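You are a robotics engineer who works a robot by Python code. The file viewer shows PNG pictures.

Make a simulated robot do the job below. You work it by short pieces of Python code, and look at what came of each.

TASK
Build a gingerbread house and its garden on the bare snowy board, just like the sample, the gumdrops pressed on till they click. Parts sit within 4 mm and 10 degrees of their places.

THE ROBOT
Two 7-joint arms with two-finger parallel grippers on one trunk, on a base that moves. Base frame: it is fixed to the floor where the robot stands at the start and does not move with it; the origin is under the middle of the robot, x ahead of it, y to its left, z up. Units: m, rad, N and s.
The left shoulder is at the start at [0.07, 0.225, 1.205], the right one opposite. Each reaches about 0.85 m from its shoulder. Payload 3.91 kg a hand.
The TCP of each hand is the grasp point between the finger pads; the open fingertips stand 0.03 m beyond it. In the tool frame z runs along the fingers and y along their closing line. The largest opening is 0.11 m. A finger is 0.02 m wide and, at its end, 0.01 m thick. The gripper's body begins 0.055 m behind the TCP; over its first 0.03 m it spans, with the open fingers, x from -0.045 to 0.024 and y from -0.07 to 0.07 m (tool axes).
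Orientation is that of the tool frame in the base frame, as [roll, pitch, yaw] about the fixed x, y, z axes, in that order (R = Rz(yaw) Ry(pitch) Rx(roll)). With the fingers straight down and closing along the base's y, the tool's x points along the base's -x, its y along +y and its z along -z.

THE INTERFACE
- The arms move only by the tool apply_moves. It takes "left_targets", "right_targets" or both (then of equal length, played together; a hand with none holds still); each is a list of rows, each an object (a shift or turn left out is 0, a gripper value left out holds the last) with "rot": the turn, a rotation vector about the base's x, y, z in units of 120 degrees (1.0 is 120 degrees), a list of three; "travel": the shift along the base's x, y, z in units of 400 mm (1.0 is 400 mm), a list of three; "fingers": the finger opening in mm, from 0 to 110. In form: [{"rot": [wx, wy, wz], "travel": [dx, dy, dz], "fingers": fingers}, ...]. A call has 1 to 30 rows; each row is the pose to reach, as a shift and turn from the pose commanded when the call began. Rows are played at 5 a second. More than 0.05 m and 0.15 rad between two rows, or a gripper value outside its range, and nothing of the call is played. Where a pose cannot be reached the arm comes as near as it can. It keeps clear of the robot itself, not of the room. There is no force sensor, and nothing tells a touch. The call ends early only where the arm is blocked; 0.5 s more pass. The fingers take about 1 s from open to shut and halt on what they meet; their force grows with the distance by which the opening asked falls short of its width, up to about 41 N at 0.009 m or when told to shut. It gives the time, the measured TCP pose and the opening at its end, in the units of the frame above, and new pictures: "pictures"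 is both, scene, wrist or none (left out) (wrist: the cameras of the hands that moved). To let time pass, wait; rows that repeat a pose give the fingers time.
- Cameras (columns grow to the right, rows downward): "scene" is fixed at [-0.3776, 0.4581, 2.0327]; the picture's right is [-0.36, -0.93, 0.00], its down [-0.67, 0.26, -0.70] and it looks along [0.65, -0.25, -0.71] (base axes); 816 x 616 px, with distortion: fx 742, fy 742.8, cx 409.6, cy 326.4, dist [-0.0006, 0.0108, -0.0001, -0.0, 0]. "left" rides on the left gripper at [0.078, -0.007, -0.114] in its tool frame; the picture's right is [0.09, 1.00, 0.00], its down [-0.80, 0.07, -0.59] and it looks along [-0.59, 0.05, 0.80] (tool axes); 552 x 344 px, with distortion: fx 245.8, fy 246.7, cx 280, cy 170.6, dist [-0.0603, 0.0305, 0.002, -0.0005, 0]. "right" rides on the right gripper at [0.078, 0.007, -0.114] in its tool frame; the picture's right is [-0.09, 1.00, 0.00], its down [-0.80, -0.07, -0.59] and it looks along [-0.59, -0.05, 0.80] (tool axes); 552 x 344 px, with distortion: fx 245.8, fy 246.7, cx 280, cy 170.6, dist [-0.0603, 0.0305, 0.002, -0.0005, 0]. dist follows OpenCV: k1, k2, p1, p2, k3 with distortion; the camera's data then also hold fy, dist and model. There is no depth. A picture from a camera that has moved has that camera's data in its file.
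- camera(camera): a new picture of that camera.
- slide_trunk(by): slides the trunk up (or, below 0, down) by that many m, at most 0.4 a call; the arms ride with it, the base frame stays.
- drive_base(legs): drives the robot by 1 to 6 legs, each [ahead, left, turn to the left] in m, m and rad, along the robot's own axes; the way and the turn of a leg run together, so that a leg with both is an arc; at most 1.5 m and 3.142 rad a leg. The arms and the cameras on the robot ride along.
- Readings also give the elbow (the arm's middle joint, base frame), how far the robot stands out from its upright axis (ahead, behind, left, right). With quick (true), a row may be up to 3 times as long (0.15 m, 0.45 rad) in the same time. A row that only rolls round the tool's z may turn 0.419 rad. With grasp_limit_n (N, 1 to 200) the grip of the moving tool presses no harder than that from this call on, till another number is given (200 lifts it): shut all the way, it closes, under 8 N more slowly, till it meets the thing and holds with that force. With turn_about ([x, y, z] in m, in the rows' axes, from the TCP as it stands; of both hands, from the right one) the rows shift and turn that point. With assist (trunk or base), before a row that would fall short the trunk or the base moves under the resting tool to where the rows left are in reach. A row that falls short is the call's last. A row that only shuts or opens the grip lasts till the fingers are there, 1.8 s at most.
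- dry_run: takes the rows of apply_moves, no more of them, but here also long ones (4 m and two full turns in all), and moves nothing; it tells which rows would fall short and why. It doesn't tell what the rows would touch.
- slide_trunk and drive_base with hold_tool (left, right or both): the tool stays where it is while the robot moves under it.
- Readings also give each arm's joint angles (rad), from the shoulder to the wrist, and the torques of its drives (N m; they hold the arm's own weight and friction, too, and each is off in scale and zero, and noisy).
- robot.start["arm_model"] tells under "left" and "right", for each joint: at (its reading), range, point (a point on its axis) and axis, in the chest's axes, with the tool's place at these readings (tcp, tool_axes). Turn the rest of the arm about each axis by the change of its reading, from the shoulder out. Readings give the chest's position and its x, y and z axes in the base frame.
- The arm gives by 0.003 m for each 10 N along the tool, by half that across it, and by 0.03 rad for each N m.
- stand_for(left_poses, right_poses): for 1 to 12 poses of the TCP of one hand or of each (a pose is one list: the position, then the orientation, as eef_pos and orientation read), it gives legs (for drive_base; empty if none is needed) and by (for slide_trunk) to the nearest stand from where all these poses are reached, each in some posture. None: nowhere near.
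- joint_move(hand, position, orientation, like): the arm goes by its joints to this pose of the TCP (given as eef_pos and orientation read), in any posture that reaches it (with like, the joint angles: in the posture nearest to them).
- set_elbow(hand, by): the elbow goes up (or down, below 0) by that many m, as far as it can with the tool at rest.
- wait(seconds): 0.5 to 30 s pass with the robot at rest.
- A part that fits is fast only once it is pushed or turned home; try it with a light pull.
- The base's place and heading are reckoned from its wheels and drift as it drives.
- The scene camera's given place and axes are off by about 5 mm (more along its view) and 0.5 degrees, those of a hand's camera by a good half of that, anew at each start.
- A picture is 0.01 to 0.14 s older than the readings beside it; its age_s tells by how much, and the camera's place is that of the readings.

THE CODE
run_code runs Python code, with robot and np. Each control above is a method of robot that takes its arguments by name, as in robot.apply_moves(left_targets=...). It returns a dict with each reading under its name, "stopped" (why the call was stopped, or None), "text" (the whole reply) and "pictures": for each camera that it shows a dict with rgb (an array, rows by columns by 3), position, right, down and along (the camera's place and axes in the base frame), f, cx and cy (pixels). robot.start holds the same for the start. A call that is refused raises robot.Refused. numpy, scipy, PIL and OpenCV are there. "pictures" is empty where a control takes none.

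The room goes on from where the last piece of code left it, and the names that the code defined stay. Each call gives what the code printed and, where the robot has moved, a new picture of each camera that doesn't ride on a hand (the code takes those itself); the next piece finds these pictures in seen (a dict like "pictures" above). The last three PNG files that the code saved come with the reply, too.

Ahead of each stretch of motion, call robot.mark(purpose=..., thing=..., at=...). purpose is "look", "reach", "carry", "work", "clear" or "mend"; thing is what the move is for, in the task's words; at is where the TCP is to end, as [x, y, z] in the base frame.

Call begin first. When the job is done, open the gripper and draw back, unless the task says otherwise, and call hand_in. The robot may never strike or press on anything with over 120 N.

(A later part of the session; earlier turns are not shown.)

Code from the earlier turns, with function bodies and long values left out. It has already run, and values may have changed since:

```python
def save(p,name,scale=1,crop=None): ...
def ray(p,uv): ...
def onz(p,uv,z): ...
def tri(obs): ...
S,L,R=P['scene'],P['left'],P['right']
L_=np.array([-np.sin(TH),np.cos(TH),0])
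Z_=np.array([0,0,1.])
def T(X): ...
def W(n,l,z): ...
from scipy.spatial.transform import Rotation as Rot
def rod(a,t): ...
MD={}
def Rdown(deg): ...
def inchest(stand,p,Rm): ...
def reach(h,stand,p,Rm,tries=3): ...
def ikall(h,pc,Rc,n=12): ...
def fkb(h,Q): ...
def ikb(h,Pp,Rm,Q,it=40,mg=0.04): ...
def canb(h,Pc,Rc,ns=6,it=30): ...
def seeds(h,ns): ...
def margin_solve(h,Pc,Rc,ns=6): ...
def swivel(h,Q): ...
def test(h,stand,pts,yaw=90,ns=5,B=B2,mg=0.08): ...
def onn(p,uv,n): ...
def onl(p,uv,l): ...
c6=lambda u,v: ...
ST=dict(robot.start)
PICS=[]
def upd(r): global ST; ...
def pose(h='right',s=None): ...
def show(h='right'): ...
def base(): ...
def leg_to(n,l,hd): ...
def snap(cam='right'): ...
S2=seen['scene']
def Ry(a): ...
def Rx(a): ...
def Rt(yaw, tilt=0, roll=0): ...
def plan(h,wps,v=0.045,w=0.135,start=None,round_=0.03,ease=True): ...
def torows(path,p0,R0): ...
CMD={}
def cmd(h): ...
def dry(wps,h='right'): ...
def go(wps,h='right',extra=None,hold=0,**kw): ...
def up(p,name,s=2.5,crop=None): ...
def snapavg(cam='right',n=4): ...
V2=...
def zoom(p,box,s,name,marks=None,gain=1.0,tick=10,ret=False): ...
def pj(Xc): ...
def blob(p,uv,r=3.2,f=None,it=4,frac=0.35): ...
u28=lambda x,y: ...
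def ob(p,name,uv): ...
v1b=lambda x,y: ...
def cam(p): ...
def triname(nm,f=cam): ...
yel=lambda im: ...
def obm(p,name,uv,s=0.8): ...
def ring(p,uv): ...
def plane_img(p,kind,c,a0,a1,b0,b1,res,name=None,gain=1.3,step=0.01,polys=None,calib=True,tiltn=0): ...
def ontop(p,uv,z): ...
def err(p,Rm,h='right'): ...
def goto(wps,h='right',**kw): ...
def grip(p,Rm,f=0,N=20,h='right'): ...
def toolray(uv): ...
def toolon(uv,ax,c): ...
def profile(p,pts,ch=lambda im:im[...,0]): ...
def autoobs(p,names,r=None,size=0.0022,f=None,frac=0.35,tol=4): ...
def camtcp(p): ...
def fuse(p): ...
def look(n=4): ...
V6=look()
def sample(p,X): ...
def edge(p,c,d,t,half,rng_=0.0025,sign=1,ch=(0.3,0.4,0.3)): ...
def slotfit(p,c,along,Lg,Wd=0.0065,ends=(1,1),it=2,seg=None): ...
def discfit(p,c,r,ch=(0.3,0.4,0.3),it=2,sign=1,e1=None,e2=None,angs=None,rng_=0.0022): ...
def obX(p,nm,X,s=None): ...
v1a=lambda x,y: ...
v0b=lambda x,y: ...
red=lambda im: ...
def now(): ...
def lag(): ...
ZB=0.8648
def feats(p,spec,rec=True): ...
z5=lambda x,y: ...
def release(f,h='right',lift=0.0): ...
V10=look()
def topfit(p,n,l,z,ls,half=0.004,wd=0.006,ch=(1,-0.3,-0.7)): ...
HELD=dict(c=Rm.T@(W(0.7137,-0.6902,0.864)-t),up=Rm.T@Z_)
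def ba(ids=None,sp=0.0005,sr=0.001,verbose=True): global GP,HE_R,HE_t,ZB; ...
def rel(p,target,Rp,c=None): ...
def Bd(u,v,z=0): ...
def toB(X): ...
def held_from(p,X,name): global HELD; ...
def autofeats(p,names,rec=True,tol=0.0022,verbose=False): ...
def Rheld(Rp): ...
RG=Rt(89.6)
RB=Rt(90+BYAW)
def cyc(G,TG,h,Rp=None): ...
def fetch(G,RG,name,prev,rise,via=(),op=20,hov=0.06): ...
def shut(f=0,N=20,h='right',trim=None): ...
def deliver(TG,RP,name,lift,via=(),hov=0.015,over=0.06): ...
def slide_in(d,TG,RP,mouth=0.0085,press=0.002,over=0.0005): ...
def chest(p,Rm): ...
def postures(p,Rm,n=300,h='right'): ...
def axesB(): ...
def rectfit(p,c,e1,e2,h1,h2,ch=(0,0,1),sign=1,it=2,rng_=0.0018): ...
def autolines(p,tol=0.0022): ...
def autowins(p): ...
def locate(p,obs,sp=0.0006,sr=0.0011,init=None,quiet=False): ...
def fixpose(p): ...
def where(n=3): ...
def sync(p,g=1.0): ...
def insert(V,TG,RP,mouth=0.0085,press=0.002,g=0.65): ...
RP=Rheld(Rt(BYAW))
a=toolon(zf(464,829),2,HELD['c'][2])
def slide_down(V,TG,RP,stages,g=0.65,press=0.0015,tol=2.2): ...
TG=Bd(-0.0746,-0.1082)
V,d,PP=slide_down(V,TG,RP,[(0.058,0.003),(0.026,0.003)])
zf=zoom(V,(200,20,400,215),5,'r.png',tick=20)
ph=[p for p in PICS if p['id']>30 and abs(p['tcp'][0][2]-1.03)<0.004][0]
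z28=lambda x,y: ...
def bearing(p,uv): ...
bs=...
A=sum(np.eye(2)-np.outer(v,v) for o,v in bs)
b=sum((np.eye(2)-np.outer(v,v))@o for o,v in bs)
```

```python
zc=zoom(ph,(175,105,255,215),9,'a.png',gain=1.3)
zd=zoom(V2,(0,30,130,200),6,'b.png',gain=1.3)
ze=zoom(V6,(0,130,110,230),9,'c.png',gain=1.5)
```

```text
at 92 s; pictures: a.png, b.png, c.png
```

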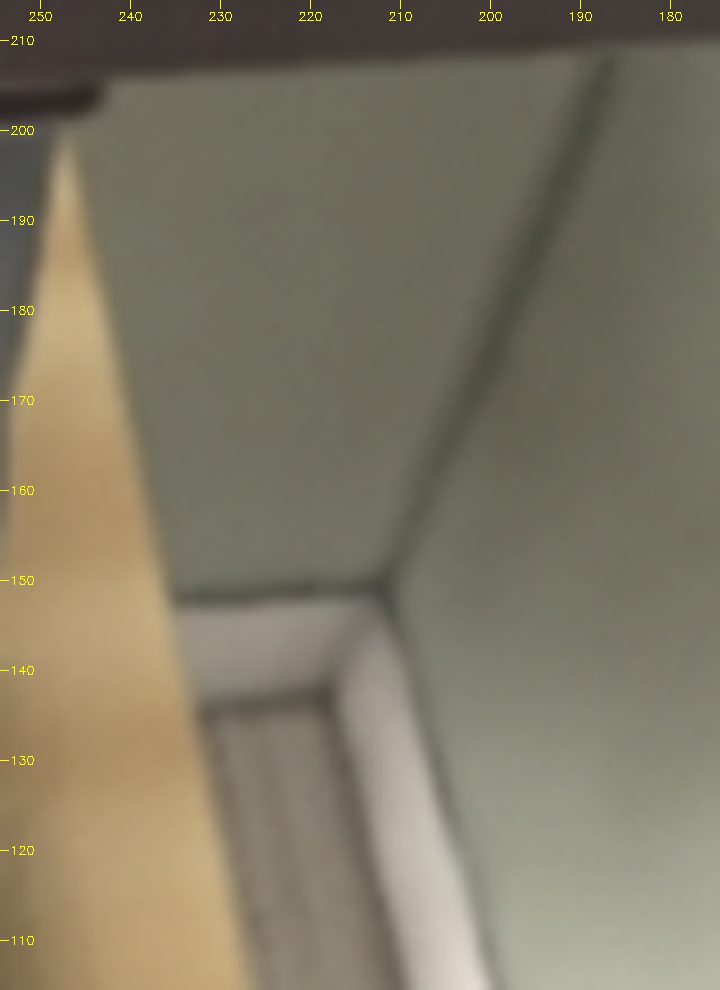

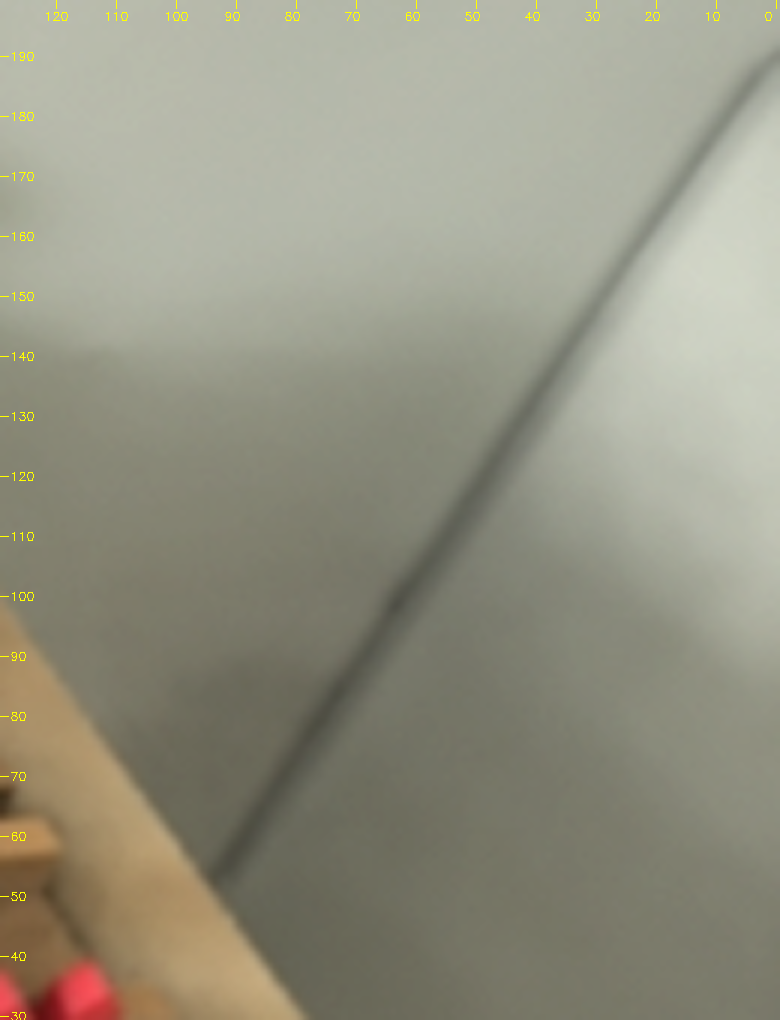

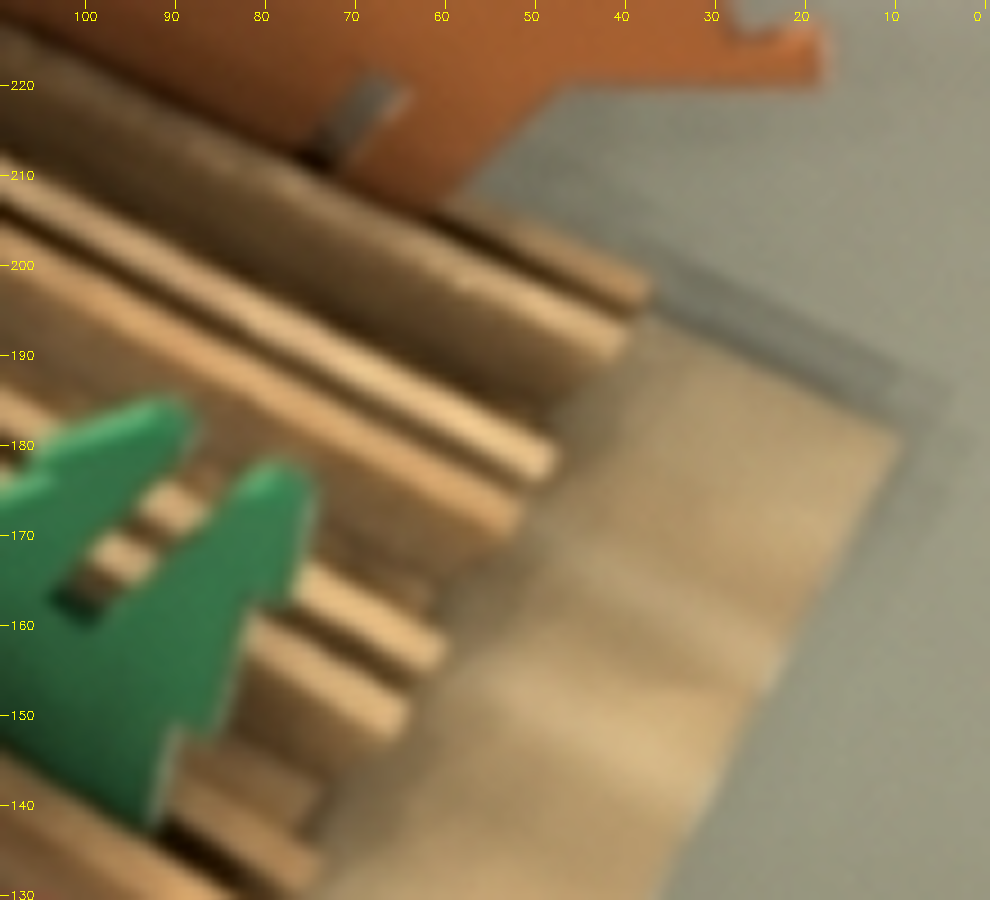

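```python
print('skirting foot',T(onz(cam(ph),zc(333,697),0)))
for h in (0.08,0.1,0.12): print(h,T(onz(cam(ph),zc(385,590),h)))
bs=[bearing(cam(ph),zc(603,65)),bearing(cam(ph),zc(490,355)),bearing(cam(V2),zd(225,875)),bearing(cam(V2),zd(400,598)),bearing(cam(V2),zd(680,180)),bearing(S,(520,0)),bearing(S,(507,175))]
for o,v in bs: print(o,np.degrees(np.arctan2(v[1],v[0])),[round(o[0]+v[0]*(l-o[1])/v[1],3) for l in (-1.29,-1.31,-1.33)])
print('table corner',ontop(V6,ze(905,440),0.85),ontop(V2,u28(1090,556),0.85),T(tri([(cam(V6),ze(905,440)),(cam(V2),u28(1090,556))])[0]))
print('sill/wall edge',[T(tri([(S,(33,358)),(S,(33,358))])[0]) if 0 else ''])
```

```text
skirting foot [ 0.8475 -1.2889  0.    ]
0.08 [ 0.8697 -1.3079  0.08  ]
0.1 [ 0.8584 -1.3001  0.1   ]
0.12 [ 0.8471 -1.2923  0.12  ]
[ 0.2699 -0.8929] -34.50818167335552 [np.float64(0.847), np.float64(0.877), np.float64(0.906)]
[ 0.2699 -0.8929] -34.8187967968077 [np.float64(0.841), np.float64(0.87), np.float64(0.898)]
[ 0.4919 -0.7383] -56.80249232771724 [np.float64(0.853), np.float64(0.866), np.float64(0.879)]
[ 0.4919 -0.7383] -56.560593776973526 [np.float64(0.856), np.float64(0.869), np.float64(0.883)]
[ 0.4919 -0.7383] -56.538913635349324 [np.float64(0.857), np.float64(0.87), np.float64(0.883)]
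[-0.06    0.5906] -63.12918782200471 [np.float64(0.893), np.float64(0.903), np.float64(0.913)]
[-0.06    0.5906] -63.60692254306709 [np.float64(0.873), np.float64(0.883), np.float64(0.893)]
table corner [ 0.843  -0.9858  0.85  ] [ 0.8437 -0.9839  0.85  ] [ 0.8482 -0.9872  0.8464]
sill/wall edge ['']
at 92 s; pictures: none, as the robot has not moved
```

```python
za=zoom(V10,(0,170,552,344),2.8,'a.png',tick=20,gain=1.6)
zb=zoom(ph,(0,170,552,344),2.8,'b.png',tick=20,gain=1.6)
zs=zoom(V2,(0,170,552,344),2.8,'c.png',tick=20,gain=1.6)
```

```text
at 92 s; pictures: a.png, b.png, c.png
```

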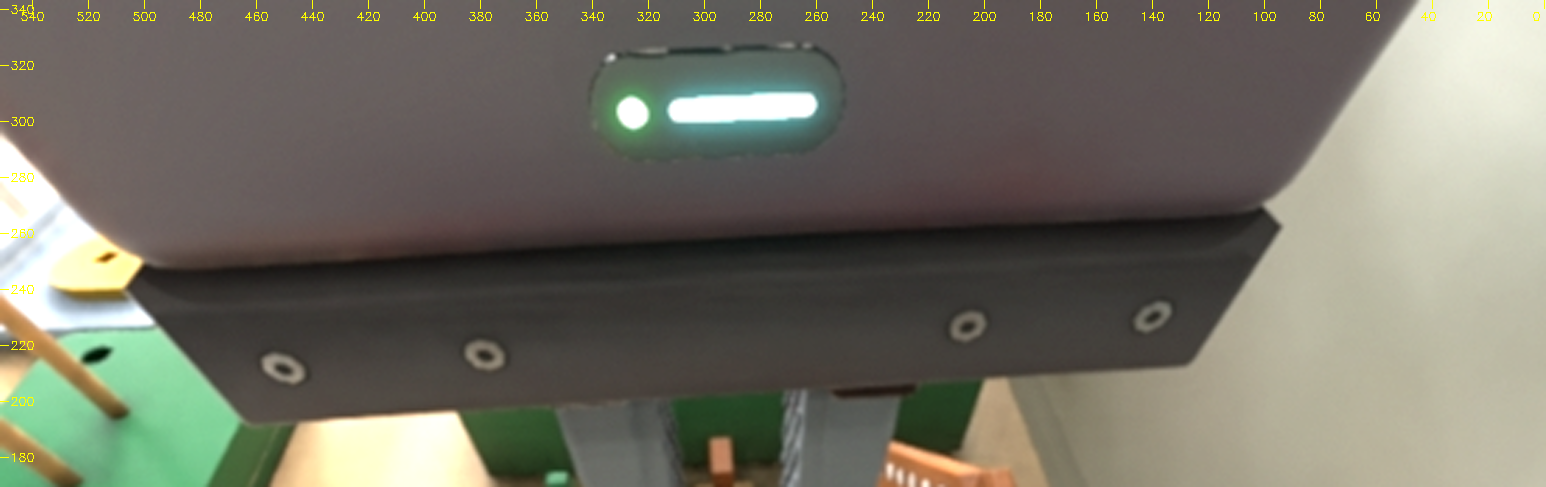

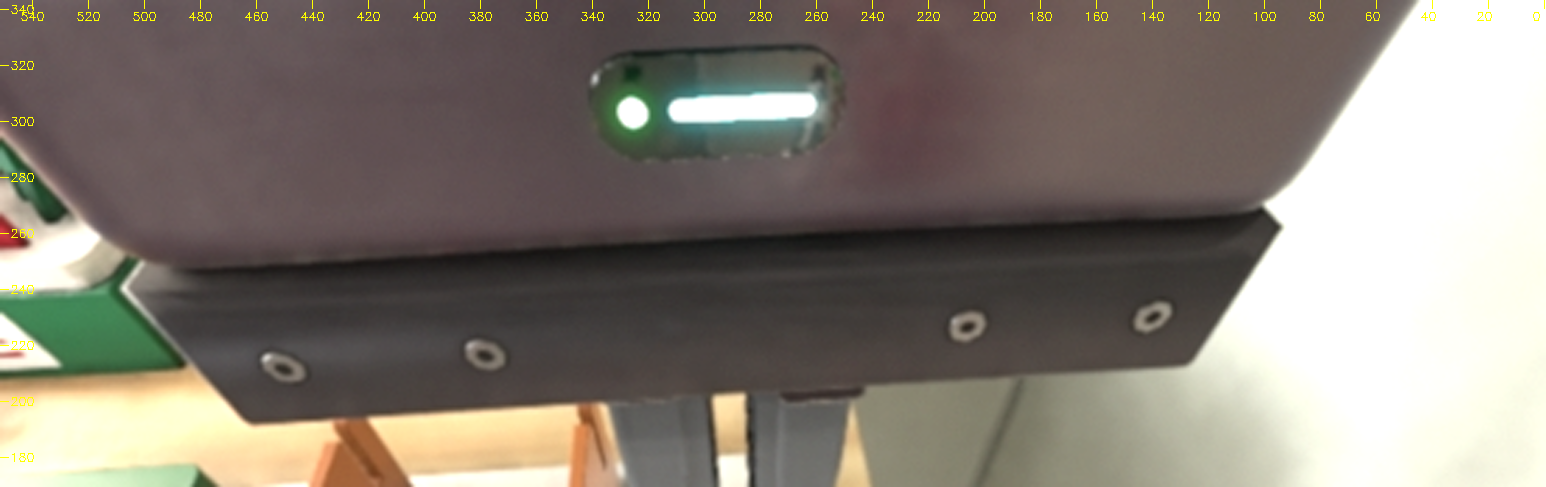

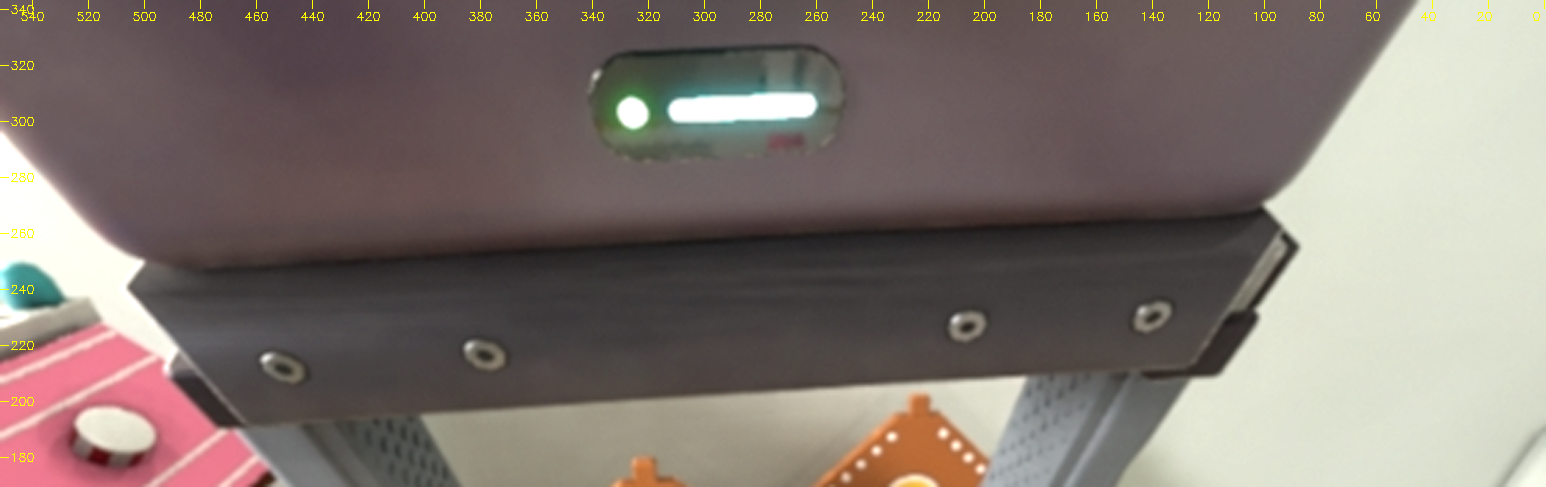

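```python
def lean(deg): return rod(L_,np.radians(deg))
RGt=lean(-2.5)@RG; ax=-RGt[:,2]
G=W(0.8124,-0.8406,0.862)+ax*0.128; print(T(G))
top,Rc=CMD['right']
wp=[(top+[0,0,0.025],Rc,20,0.025),(top+[0,0,0.05],Rc,24),(W(0.55,-0.87,1.045),Rt(55),30),(G+ax*0.06+W(-0.04,0,0),RGt,30),(G+ax*0.045,RGt,30,0.015)]
TG=Bd(0.04,0)
print(dry(wp+[(G,RGt,30),(G+ax*0.09,RGt,None),(W(0.70,-0.85,1.085),RB,None),(TG+[0,0,0.225],RB,None),(TG+[0,0,0.13],RB,None)]))
```

```text
[ 0.8068 -0.8406  0.9899]
(19, 'every row is in reach')
at 92 s; pictures: scene
```

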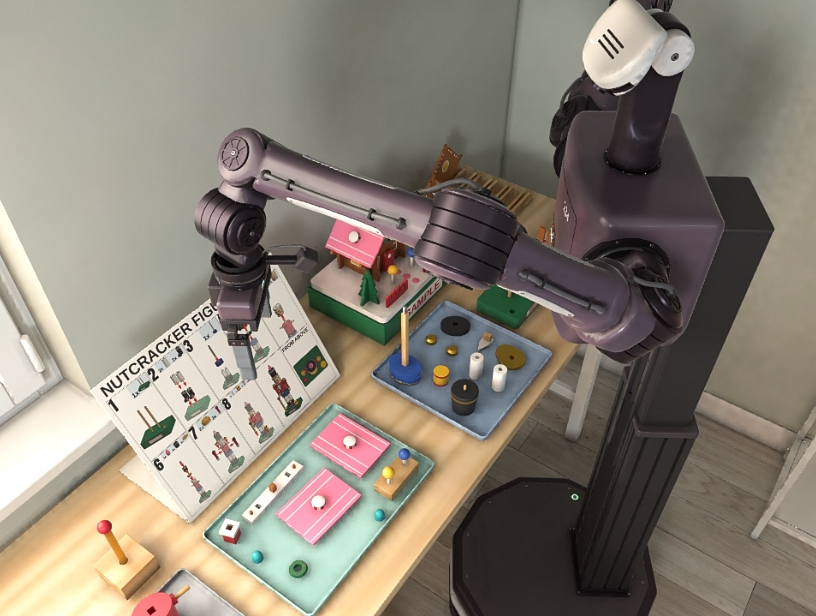

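```python
robot.mark(purpose='clear',thing='tree',at=(top+[0,0,0.05]).tolist()); release(18)
robot.mark(purpose='reach',thing='back gable',at=G.tolist())
go(wp); lag(); show()
V=look(); zf=zoom(V,(0,0,552,344),2.6,'r.png',tick=20,gain=1.2)
plane_img(V,'z',0.992,-0.80,-0.90,0.79,0.835,0.0001,'a.png');
```

```text
true-cmd mm [ 1.2 -0.9 -0.4] deg [ 0.01  0.08 -0.31] w 0.0297 t 97.3 tq [7.28, 16.44, 2.1, -6.54, 0.0, 0.01, 0.05]
right t=97.3 nlz [ 0.8054 -0.841   1.0346] rpy [-2.38  0.06 89.35] w 0.0297 q [-0.64  2.04 -0.65  1.1  -0.26  0.8   0.74] trunk 1.3564
at 97 s; pictures: scene, r.png, a.png
```

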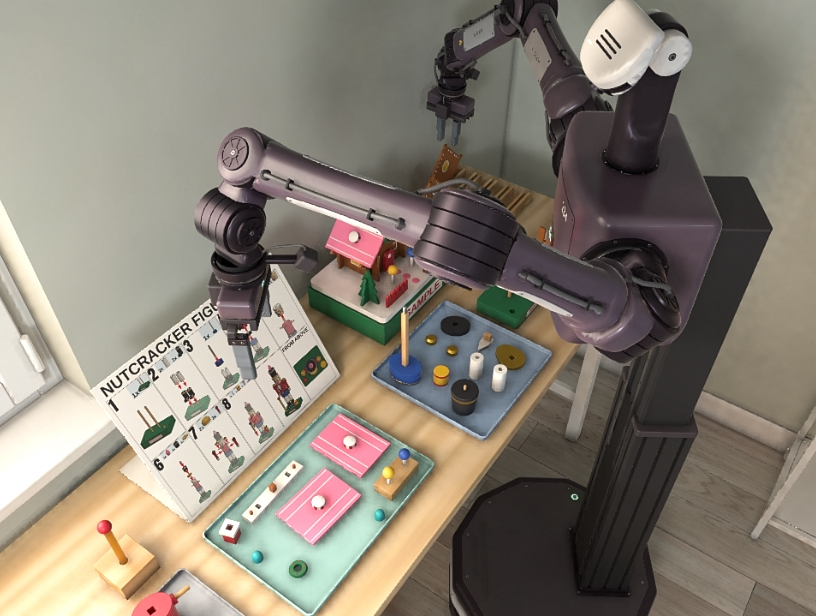

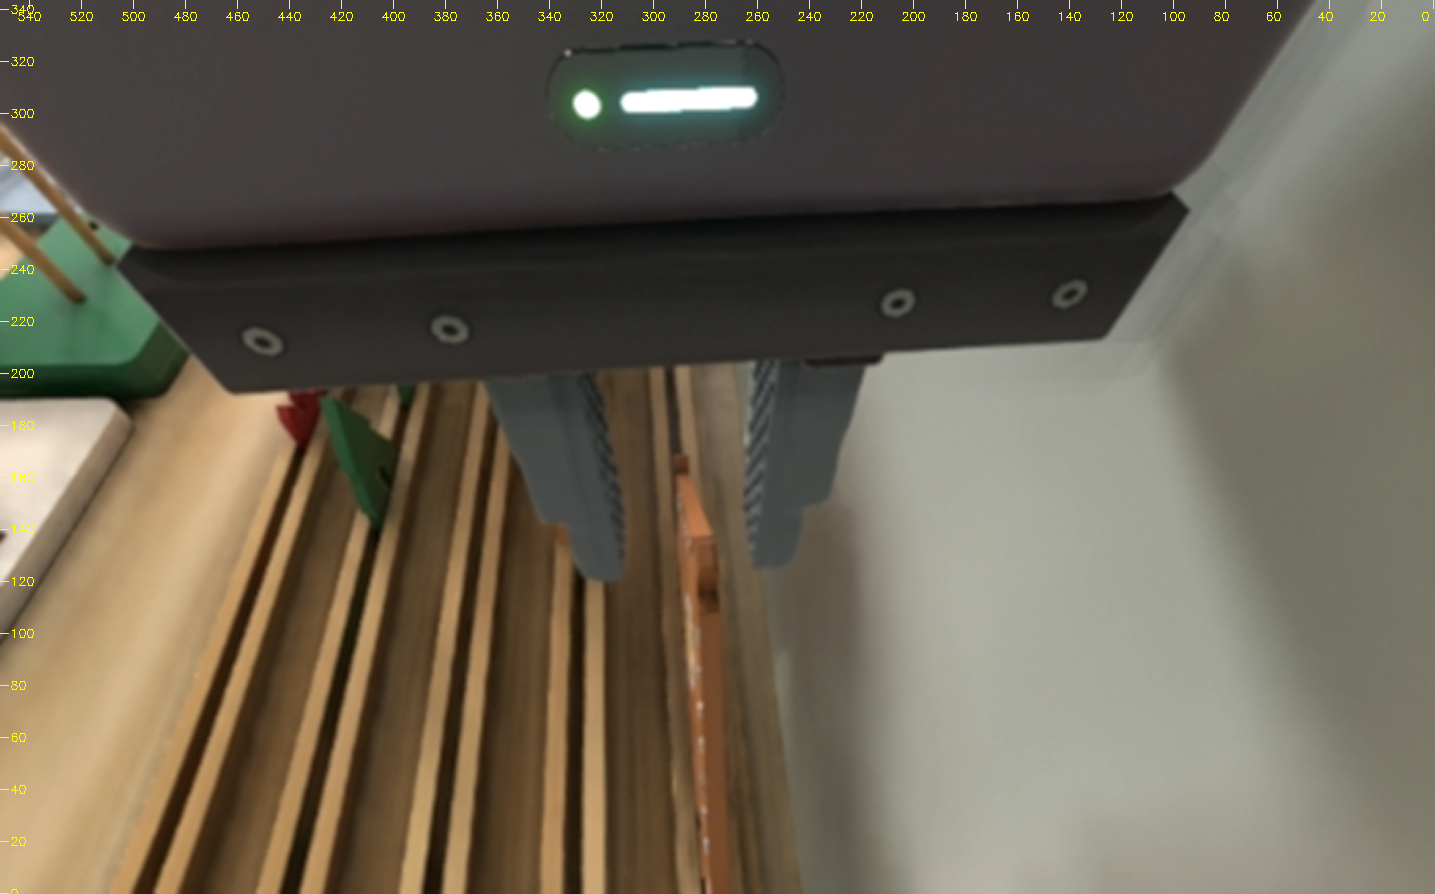

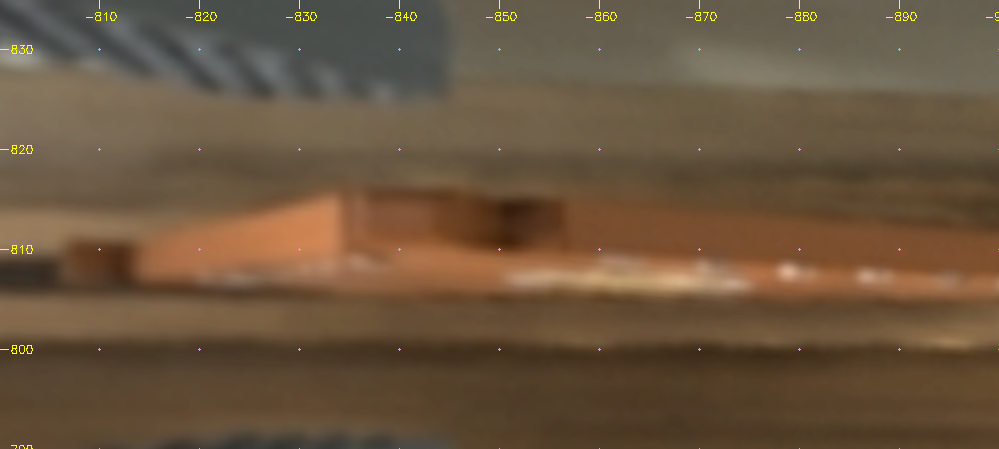

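```python
go([(G,RGt,26,0.015)]); lag(); shut(); lag()
V=look(); zf=zoom(V,(200,0,380,215),5,'r.png',tick=20,gain=1.4)
t,Rm=V['tcp']; print(T(t),Rm.T@(W(0.8126,-0.8406,0.8553)-t),Rm.T@Z_)
```

```text
true-cmd mm [ 2.1 -0.3 -1.3] deg [-0.23 -0.04 -0.31] w 0.0268 t 98.6 tq [8.74, 13.03, 1.71, -6.48, 0.09, -0.05, -0.07]
shut: w 0.0055
true-cmd mm [ 1.6 -0.4 -1.5] deg [-0.35  0.04 -0.26] w 0.0055 t 100.9 tq [7.64, 13.65, 2.15, -6.49, 0.21, 0.04, 0.04]
[ 0.8084 -0.841   0.9884] [-0.0012  0.0015  0.1331] [ 0.0058 -0.0429 -0.9991]
at 101 s; pictures: scene, r.png
```

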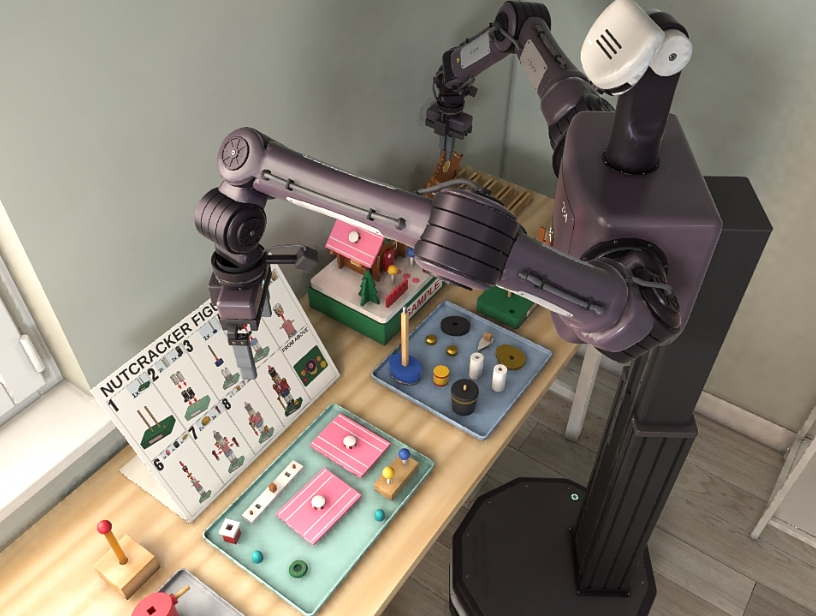

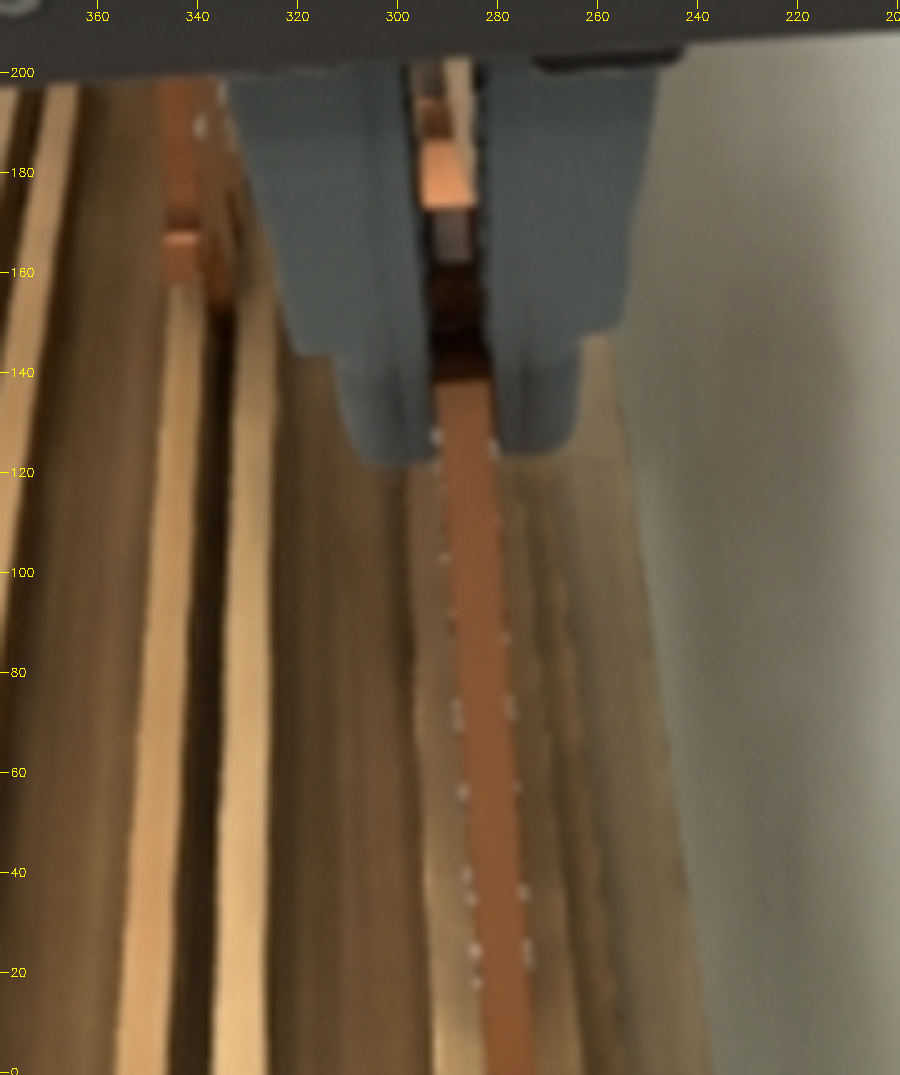

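```python
HELD=dict(name='back gable',c=np.array([-0.0012,0,0.1331]),up=np.array([0.0058,0,-1.]))
print('tab far edge',toolon(zf(449,207),2,-0.0044)*1000,'shoulder corner',toolon(zf(463,381),2,0.0062)*1000)
RP=Rheld(RB); TG=Bd(0.04,0); PP=TG-RP@HELD['c']
robot.mark(purpose='carry',thing='back gable',at=PP.tolist())
go([(G+ax*0.02,RGt,None,0.012),(G+ax*0.09,RGt,None),(W(0.70,-0.84,1.09),RP,None),(PP+[0,0,0.092],RP,None),(PP+[0,0,0.076],RP,None,0.008)]); lag(); show()
V=where(); zf=zoom(V,(0,0,552,230),2.8,'r.png',tick=20,gain=1.0); zf=zoom(V,(240,0,330,200),6,'a.png',gain=1.3); rel(V,TG,RP)
plane_img(V,'z',ZB+0.070,-0.71,-0.87,0.36,0.50,0.00013,'b.png',gain=1.2);
```

```text
tab far edge [-4.2163 -0.128  -4.4   ] shoulder corner [11.5849 -0.3261  6.2   ]
note: {'right hand out of reach, approached as far as the arm can': 'row 11 (row 11: joint 2 at its end (1 is at the shoulder); short by 0.031 m and 0.0 rad)'}
true-cmd mm [ 50.9 -11.   18. ] deg [-0.11  0.04 -0.06] w 0.0055 t 105.5 tq [-5.2, 7.97, 6.26, -2.68, 0.12, 0.07, -0.01]
right t=105.5 nlz [ 0.5149 -0.8042  1.0922] rpy [ 0.09  0.4  88.14] w 0.0055 q [ 0.99  2.57 -1.57  2.1  -1.04  0.25  0.18] trunk 1.3566
L0 -1.4 L1 -1.4 L2 -1.4 K1 1.0 F2 -0.3 K2 0.8 F3 -0.2 K3 0.5 F4 -0.3 treeL[0.5, -1.6] fenceL[0.7, -1.5] holeL[0.6, -1.7] x:holeR x:dot0 dot1[0.5, -1.7] dot2[0.4, -1.7]
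locate: shift [-0.59  1.34 -0.18] [ 0.03  0.02 -0.04] res px [0.1, 0.1, 0.0, 0.3, 0.2, 0.1, 0.2, 0.0, 0.1, 0.0, 0.2, 0.1, 0.1, 0.1]
part minus place mm [50.2  -9.85 93.84] deg [-0.07  0.04 -0.1 ]
at 105 s; pictures: scene, r.png, a.png, b.png
```

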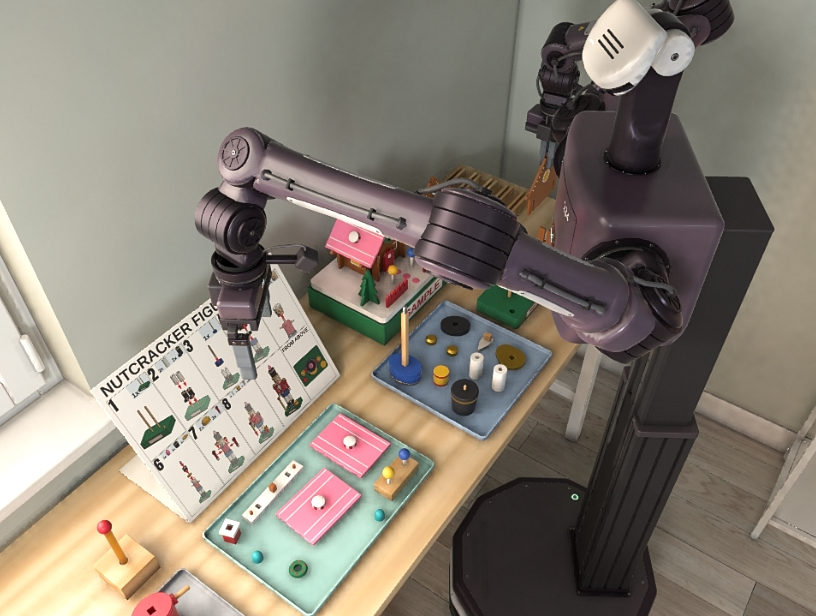

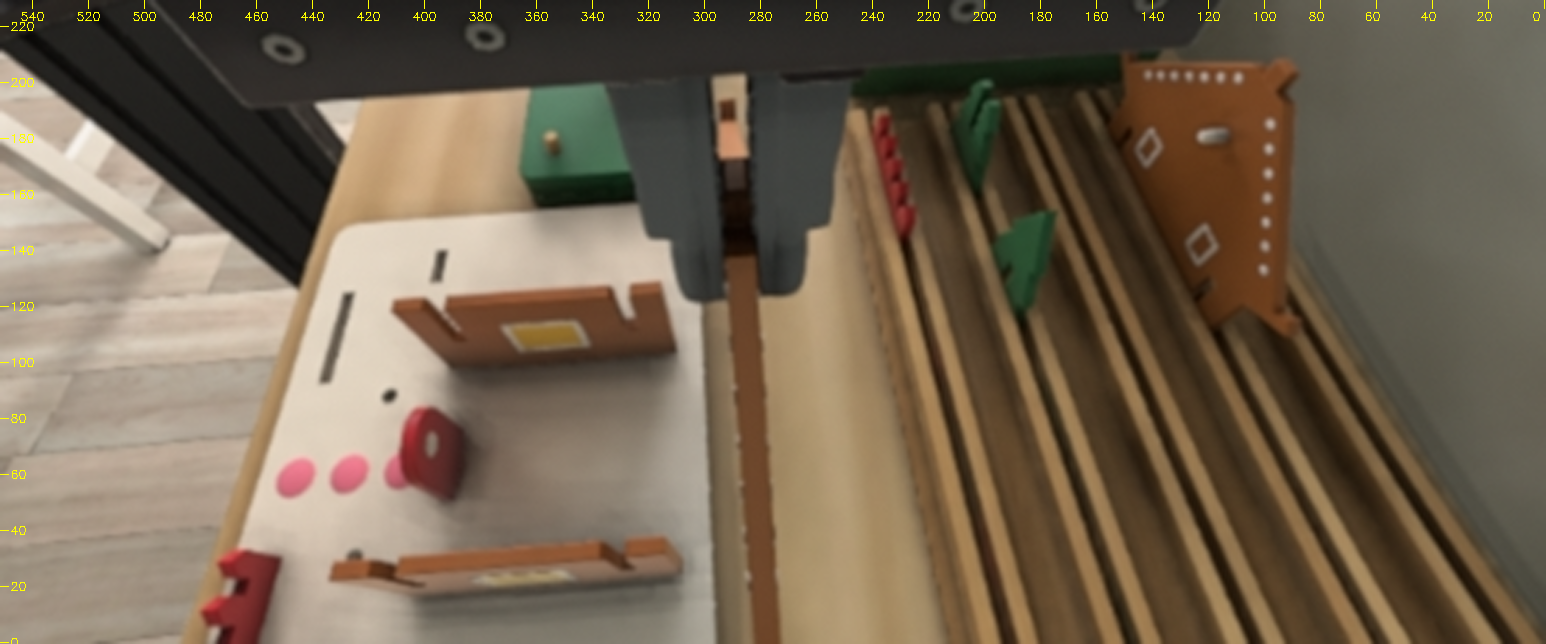

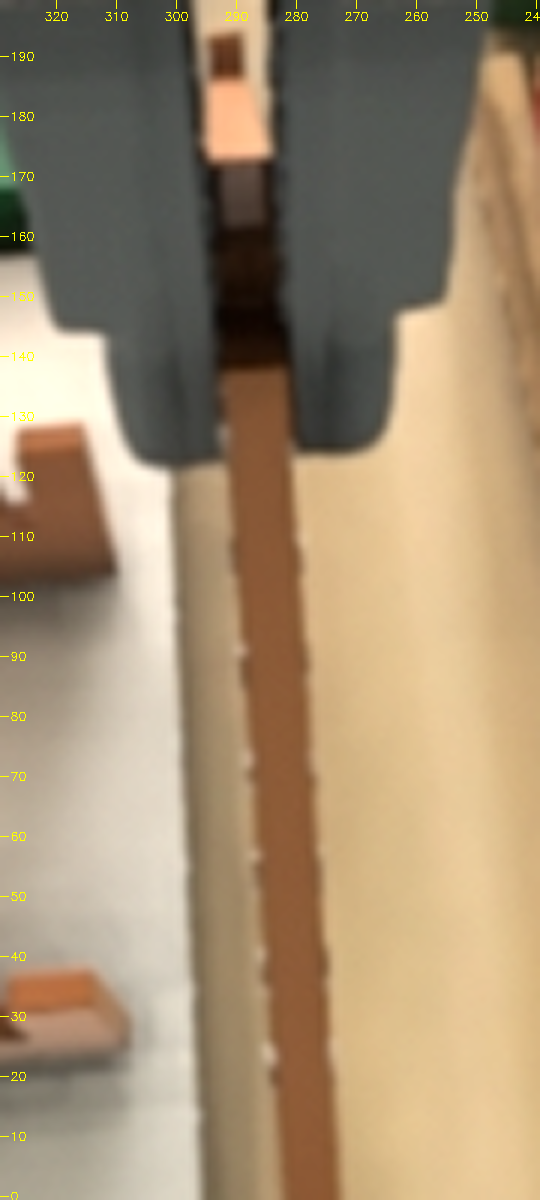

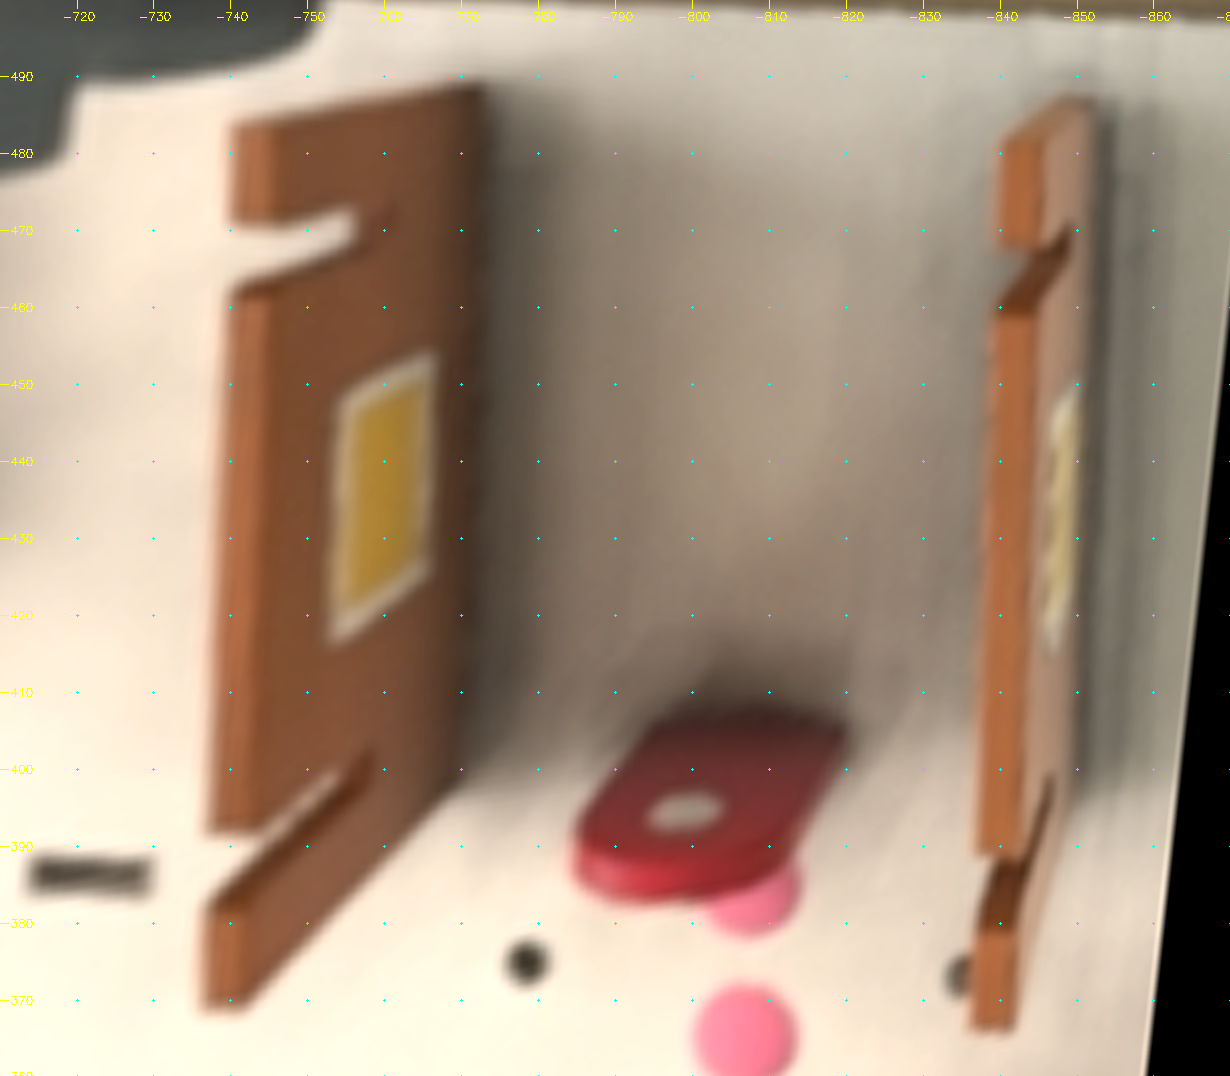

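```python
print(robot.dry_run(right_targets=[dict(travel=[0,0,0])])['text'], swivel('right',np.array([ST['right_joint angles']])))
def iksw(h,Pp,Rm,sw,Q,it=40):
    m=MD[h]
    for k in range(it+1):
        pp,RR,ps,As=fkb(h,Q); s0=np.radians(swivel(h,Q))
        e=np.c_[Pp-pp,0.25*Rot.from_matrix(Rm@RR.transpose(0,2,1)).as_rotvec(),0.1*((np.radians(sw)-s0+np.pi)%(2*np.pi)-np.pi)]
        if k==it: break
        J=np.concatenate([np.cross(As,pp[:,None]-ps),0.25*As],2).transpose(0,2,1)
        Js=np.stack([(np.radians(swivel(h,Q+1e-4*np.eye(7)[j]))-s0)/1e-4 if j<4 else 0*s0 for j in range(7)],1)*0.1
        J=np.concatenate([J,Js[:,None]],1)
        dq=np.linalg.solve(J.transpose(0,2,1)@J+2e-5*np.eye(7),np.einsum('bji,bj->bi',J,e)[...,None])[...,0]
        s=np.abs(dq).max(1,keepdims=True); Q=Q+dq*np.minimum(1,0.3/np.maximum(s,1e-9))
    mg=np.minimum(Q-m['rg'][:,0],m['rg'][:,1]-Q)
    return Q,np.linalg.norm(e,axis=1)<1e-3,mg
def standtab(stand,poses,sws=(15,35,55)):
    PC=[inchest(stand,p,Rm) for p,Rm in poses]; Pc=np.array([a for a,b in PC]);Rc=np.array([b for a,b in PC]); out=[]
    for sw in sws:
        Q0=np.tile([0.1,2.15,-0.9,1.8,-0.7,0.3,0.5],(len(Pc),1))
        Q,ok,mg=iksw('right',Pc,Rc,np.full(len(Pc),sw),Q0,25); m=mg[:,:6].min(1)
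        out.append(''.join('-' if not o else '.' if v<0 else 'o' if v<0.12 else 'O' for o,v in zip(ok,m)))
    return ' '.join(out)
pts=[(0.7635,-0.70,0.99),(0.7635,-0.70,1.09),(0.6635,-0.7285,0.95),(0.614,-0.66,0.905),(0.614,-0.66,1.0),(0.465,-0.79,1.09),(0.385,-0.79,1.09),(0.385,-0.79,1.0),(0.305,-0.717,0.905),(0.305,-0.717,0.99),(0.353,-0.681,0.93),(0.353,-0.681,1.05)]
poses=[(W(*p),RB) for p in pts]
for n,l,hd in [(0.16,-0.25,10),(0.17,-0.22,10),(0.17,-0.22,0),(0.18,-0.25,0),(0.17,-0.2,15),(0.17,-0.17,10),(0.18,-0.2,5)]:
    for z in (1.30,1.36,1.42): print((n,l,hd,z),standtab((n,l,hd,z),poses))
```

```text
every row is in reach [56.9358]
(0.16, -0.25, 10, 1.3) ooOOo..OOoO. oOOOOo.OO.O. .OOOOOoOo.O.
(0.16, -0.25, 10, 1.36) .oooOooOOOOo .OooOOoOOOOo .o..OOOOOoOo
(0.16, -0.25, 10, 1.42) .o..OOOOOOOO .o..OOOO.OOO ....oOOO.OoO
(0.17, -0.22, 10, 1.3) OoOOoo.OOoO. oOOOOO.OO.O. .OOOOOoOo.O.
(0.17, -0.22, 10, 1.36) .oooOOoOOOOo .OooOOOOOOOo .o..OOOOOoOo
(0.17, -0.22, 10, 1.42) .o..OOOOoOOO .o..OOOO.OOO ....OOOOoOoO
(0.17, -0.22, 0, 1.3) ..oo...OOoO. .ooOOOoOOOOo ....OOOOOOOo
(0.17, -0.22, 0, 1.36) ....oOoOOOOo ....OOOOOOOO ....oOOOOOOO
(0.17, -0.22, 0, 1.42) ....oOOOOOOO ....oOOOOOOO -....OOO.OoO
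(0.18, -0.25, 0, 1.3) ..oo...OOoO. .oOOOOoOOoO. .o..OOOOOOO.
(0.18, -0.25, 0, 1.36) .....ooOOOOo .o..OOOOOOOo ....OOOOOOOo
(0.18, -0.25, 0, 1.42) ....oOOOOOOO ....oOOOoOOO .....OOO.OoO
(0.17, -0.2, 15, 1.3) OOOOOo.OOoO. OOOOOo.OO.O. .OOOOOoO..o.
(0.17, -0.2, 15, 1.36) oOOOOOoOOOOo .OOOOOoOOoOo .OoOOOoOo.O.
(0.17, -0.2, 15, 1.42) .O..OOOO.OOO .o..OOOO.OOO ...OOOOOooOo
(0.17, -0.17, 10, 1.3) oOOOOooOOoO. .OOOOOoOOoO. ..OOOOOOO.O.
(0.17, -0.17, 10, 1.36) .OooOOOOOOOo .o.oOOOOOOOo ....OOOOOoOo
(0.17, -0.17, 10, 1.42) ....OOOOoOOO ....OOOOoOOO -...OOOOoOOO
(0.18, -0.2, 5, 1.3) ooOOoo.OOoO. .OOOOOoOOoO. .ooOOOOOOoOo
(0.18, -0.2, 5, 1.36) .oooOOOOOOOo .o..OOOOOOOO ....OOOOOOOO
(0.18, -0.2, 5, 1.42) .o..OOOOOOOO ....OOOOoOOO .....OOOoOoO
at 105 s; pictures: scene
```

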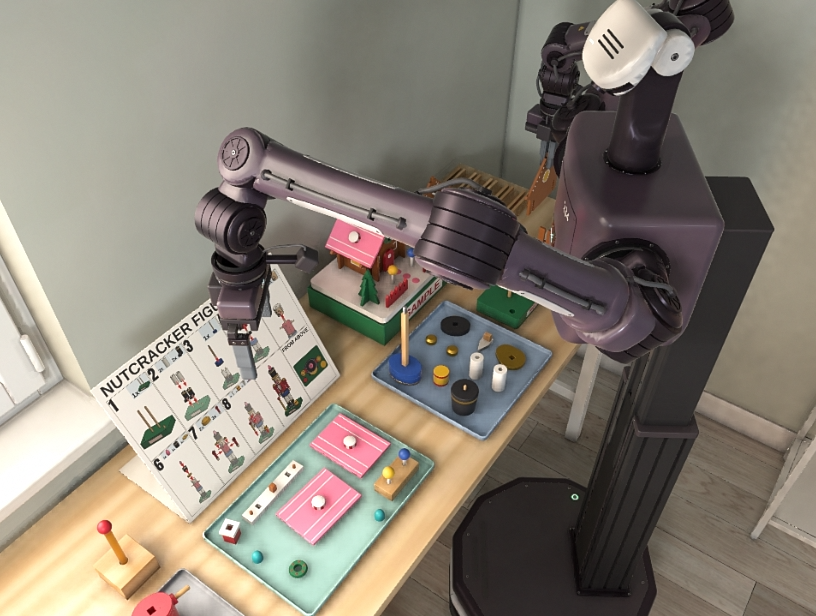

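```python
VG=V
robot.mark(purpose='carry',thing='back gable',at=PP.tolist())
r=upd(robot.drive_base(legs=[leg_to(0.17,-0.21,13)],hold_tool='right')); print({k:v for k,v in r.items() if k not in robot.start and k!='text'}); print(base()); show(); show('left')
V=look(); zf=zoom(V,(0,0,552,230),2.8,'r.png',tick=20,gain=1.0)
plane_img(V,'z',ZB,-0.64,-0.90,0.28,0.50,0.00025,'a.png',gain=1.0,polys=[[T(Bd(u,v))[[1,0]] for u,v in [(-0.14,0.14),(0.07,0.14),(0.07,-0.14),(-0.14,-0.14)]]]);
```

```text
{}
(np.float64(0.1682870053520966), np.float64(-0.21211879650239251), np.float64(13.339834980240582))
right t=108.9 nlz [ 0.5206 -0.7996  1.0914] rpy [ 0.03  0.57 88.37] w 0.0055 q [ 0.78  2.11 -1.25  1.66 -1.13  0.33 -0.04] trunk 1.3568
left t=108.9 nlz [0.684  0.1194 1.2886] rpy [ 0.09  0.11 13.66] w 0.1102 q [ 2.3   0.32 -2.29  1.19 -1.46  0.79  2.23] trunk 1.3568
at 109 s; pictures: scene, r.png, a.png
```

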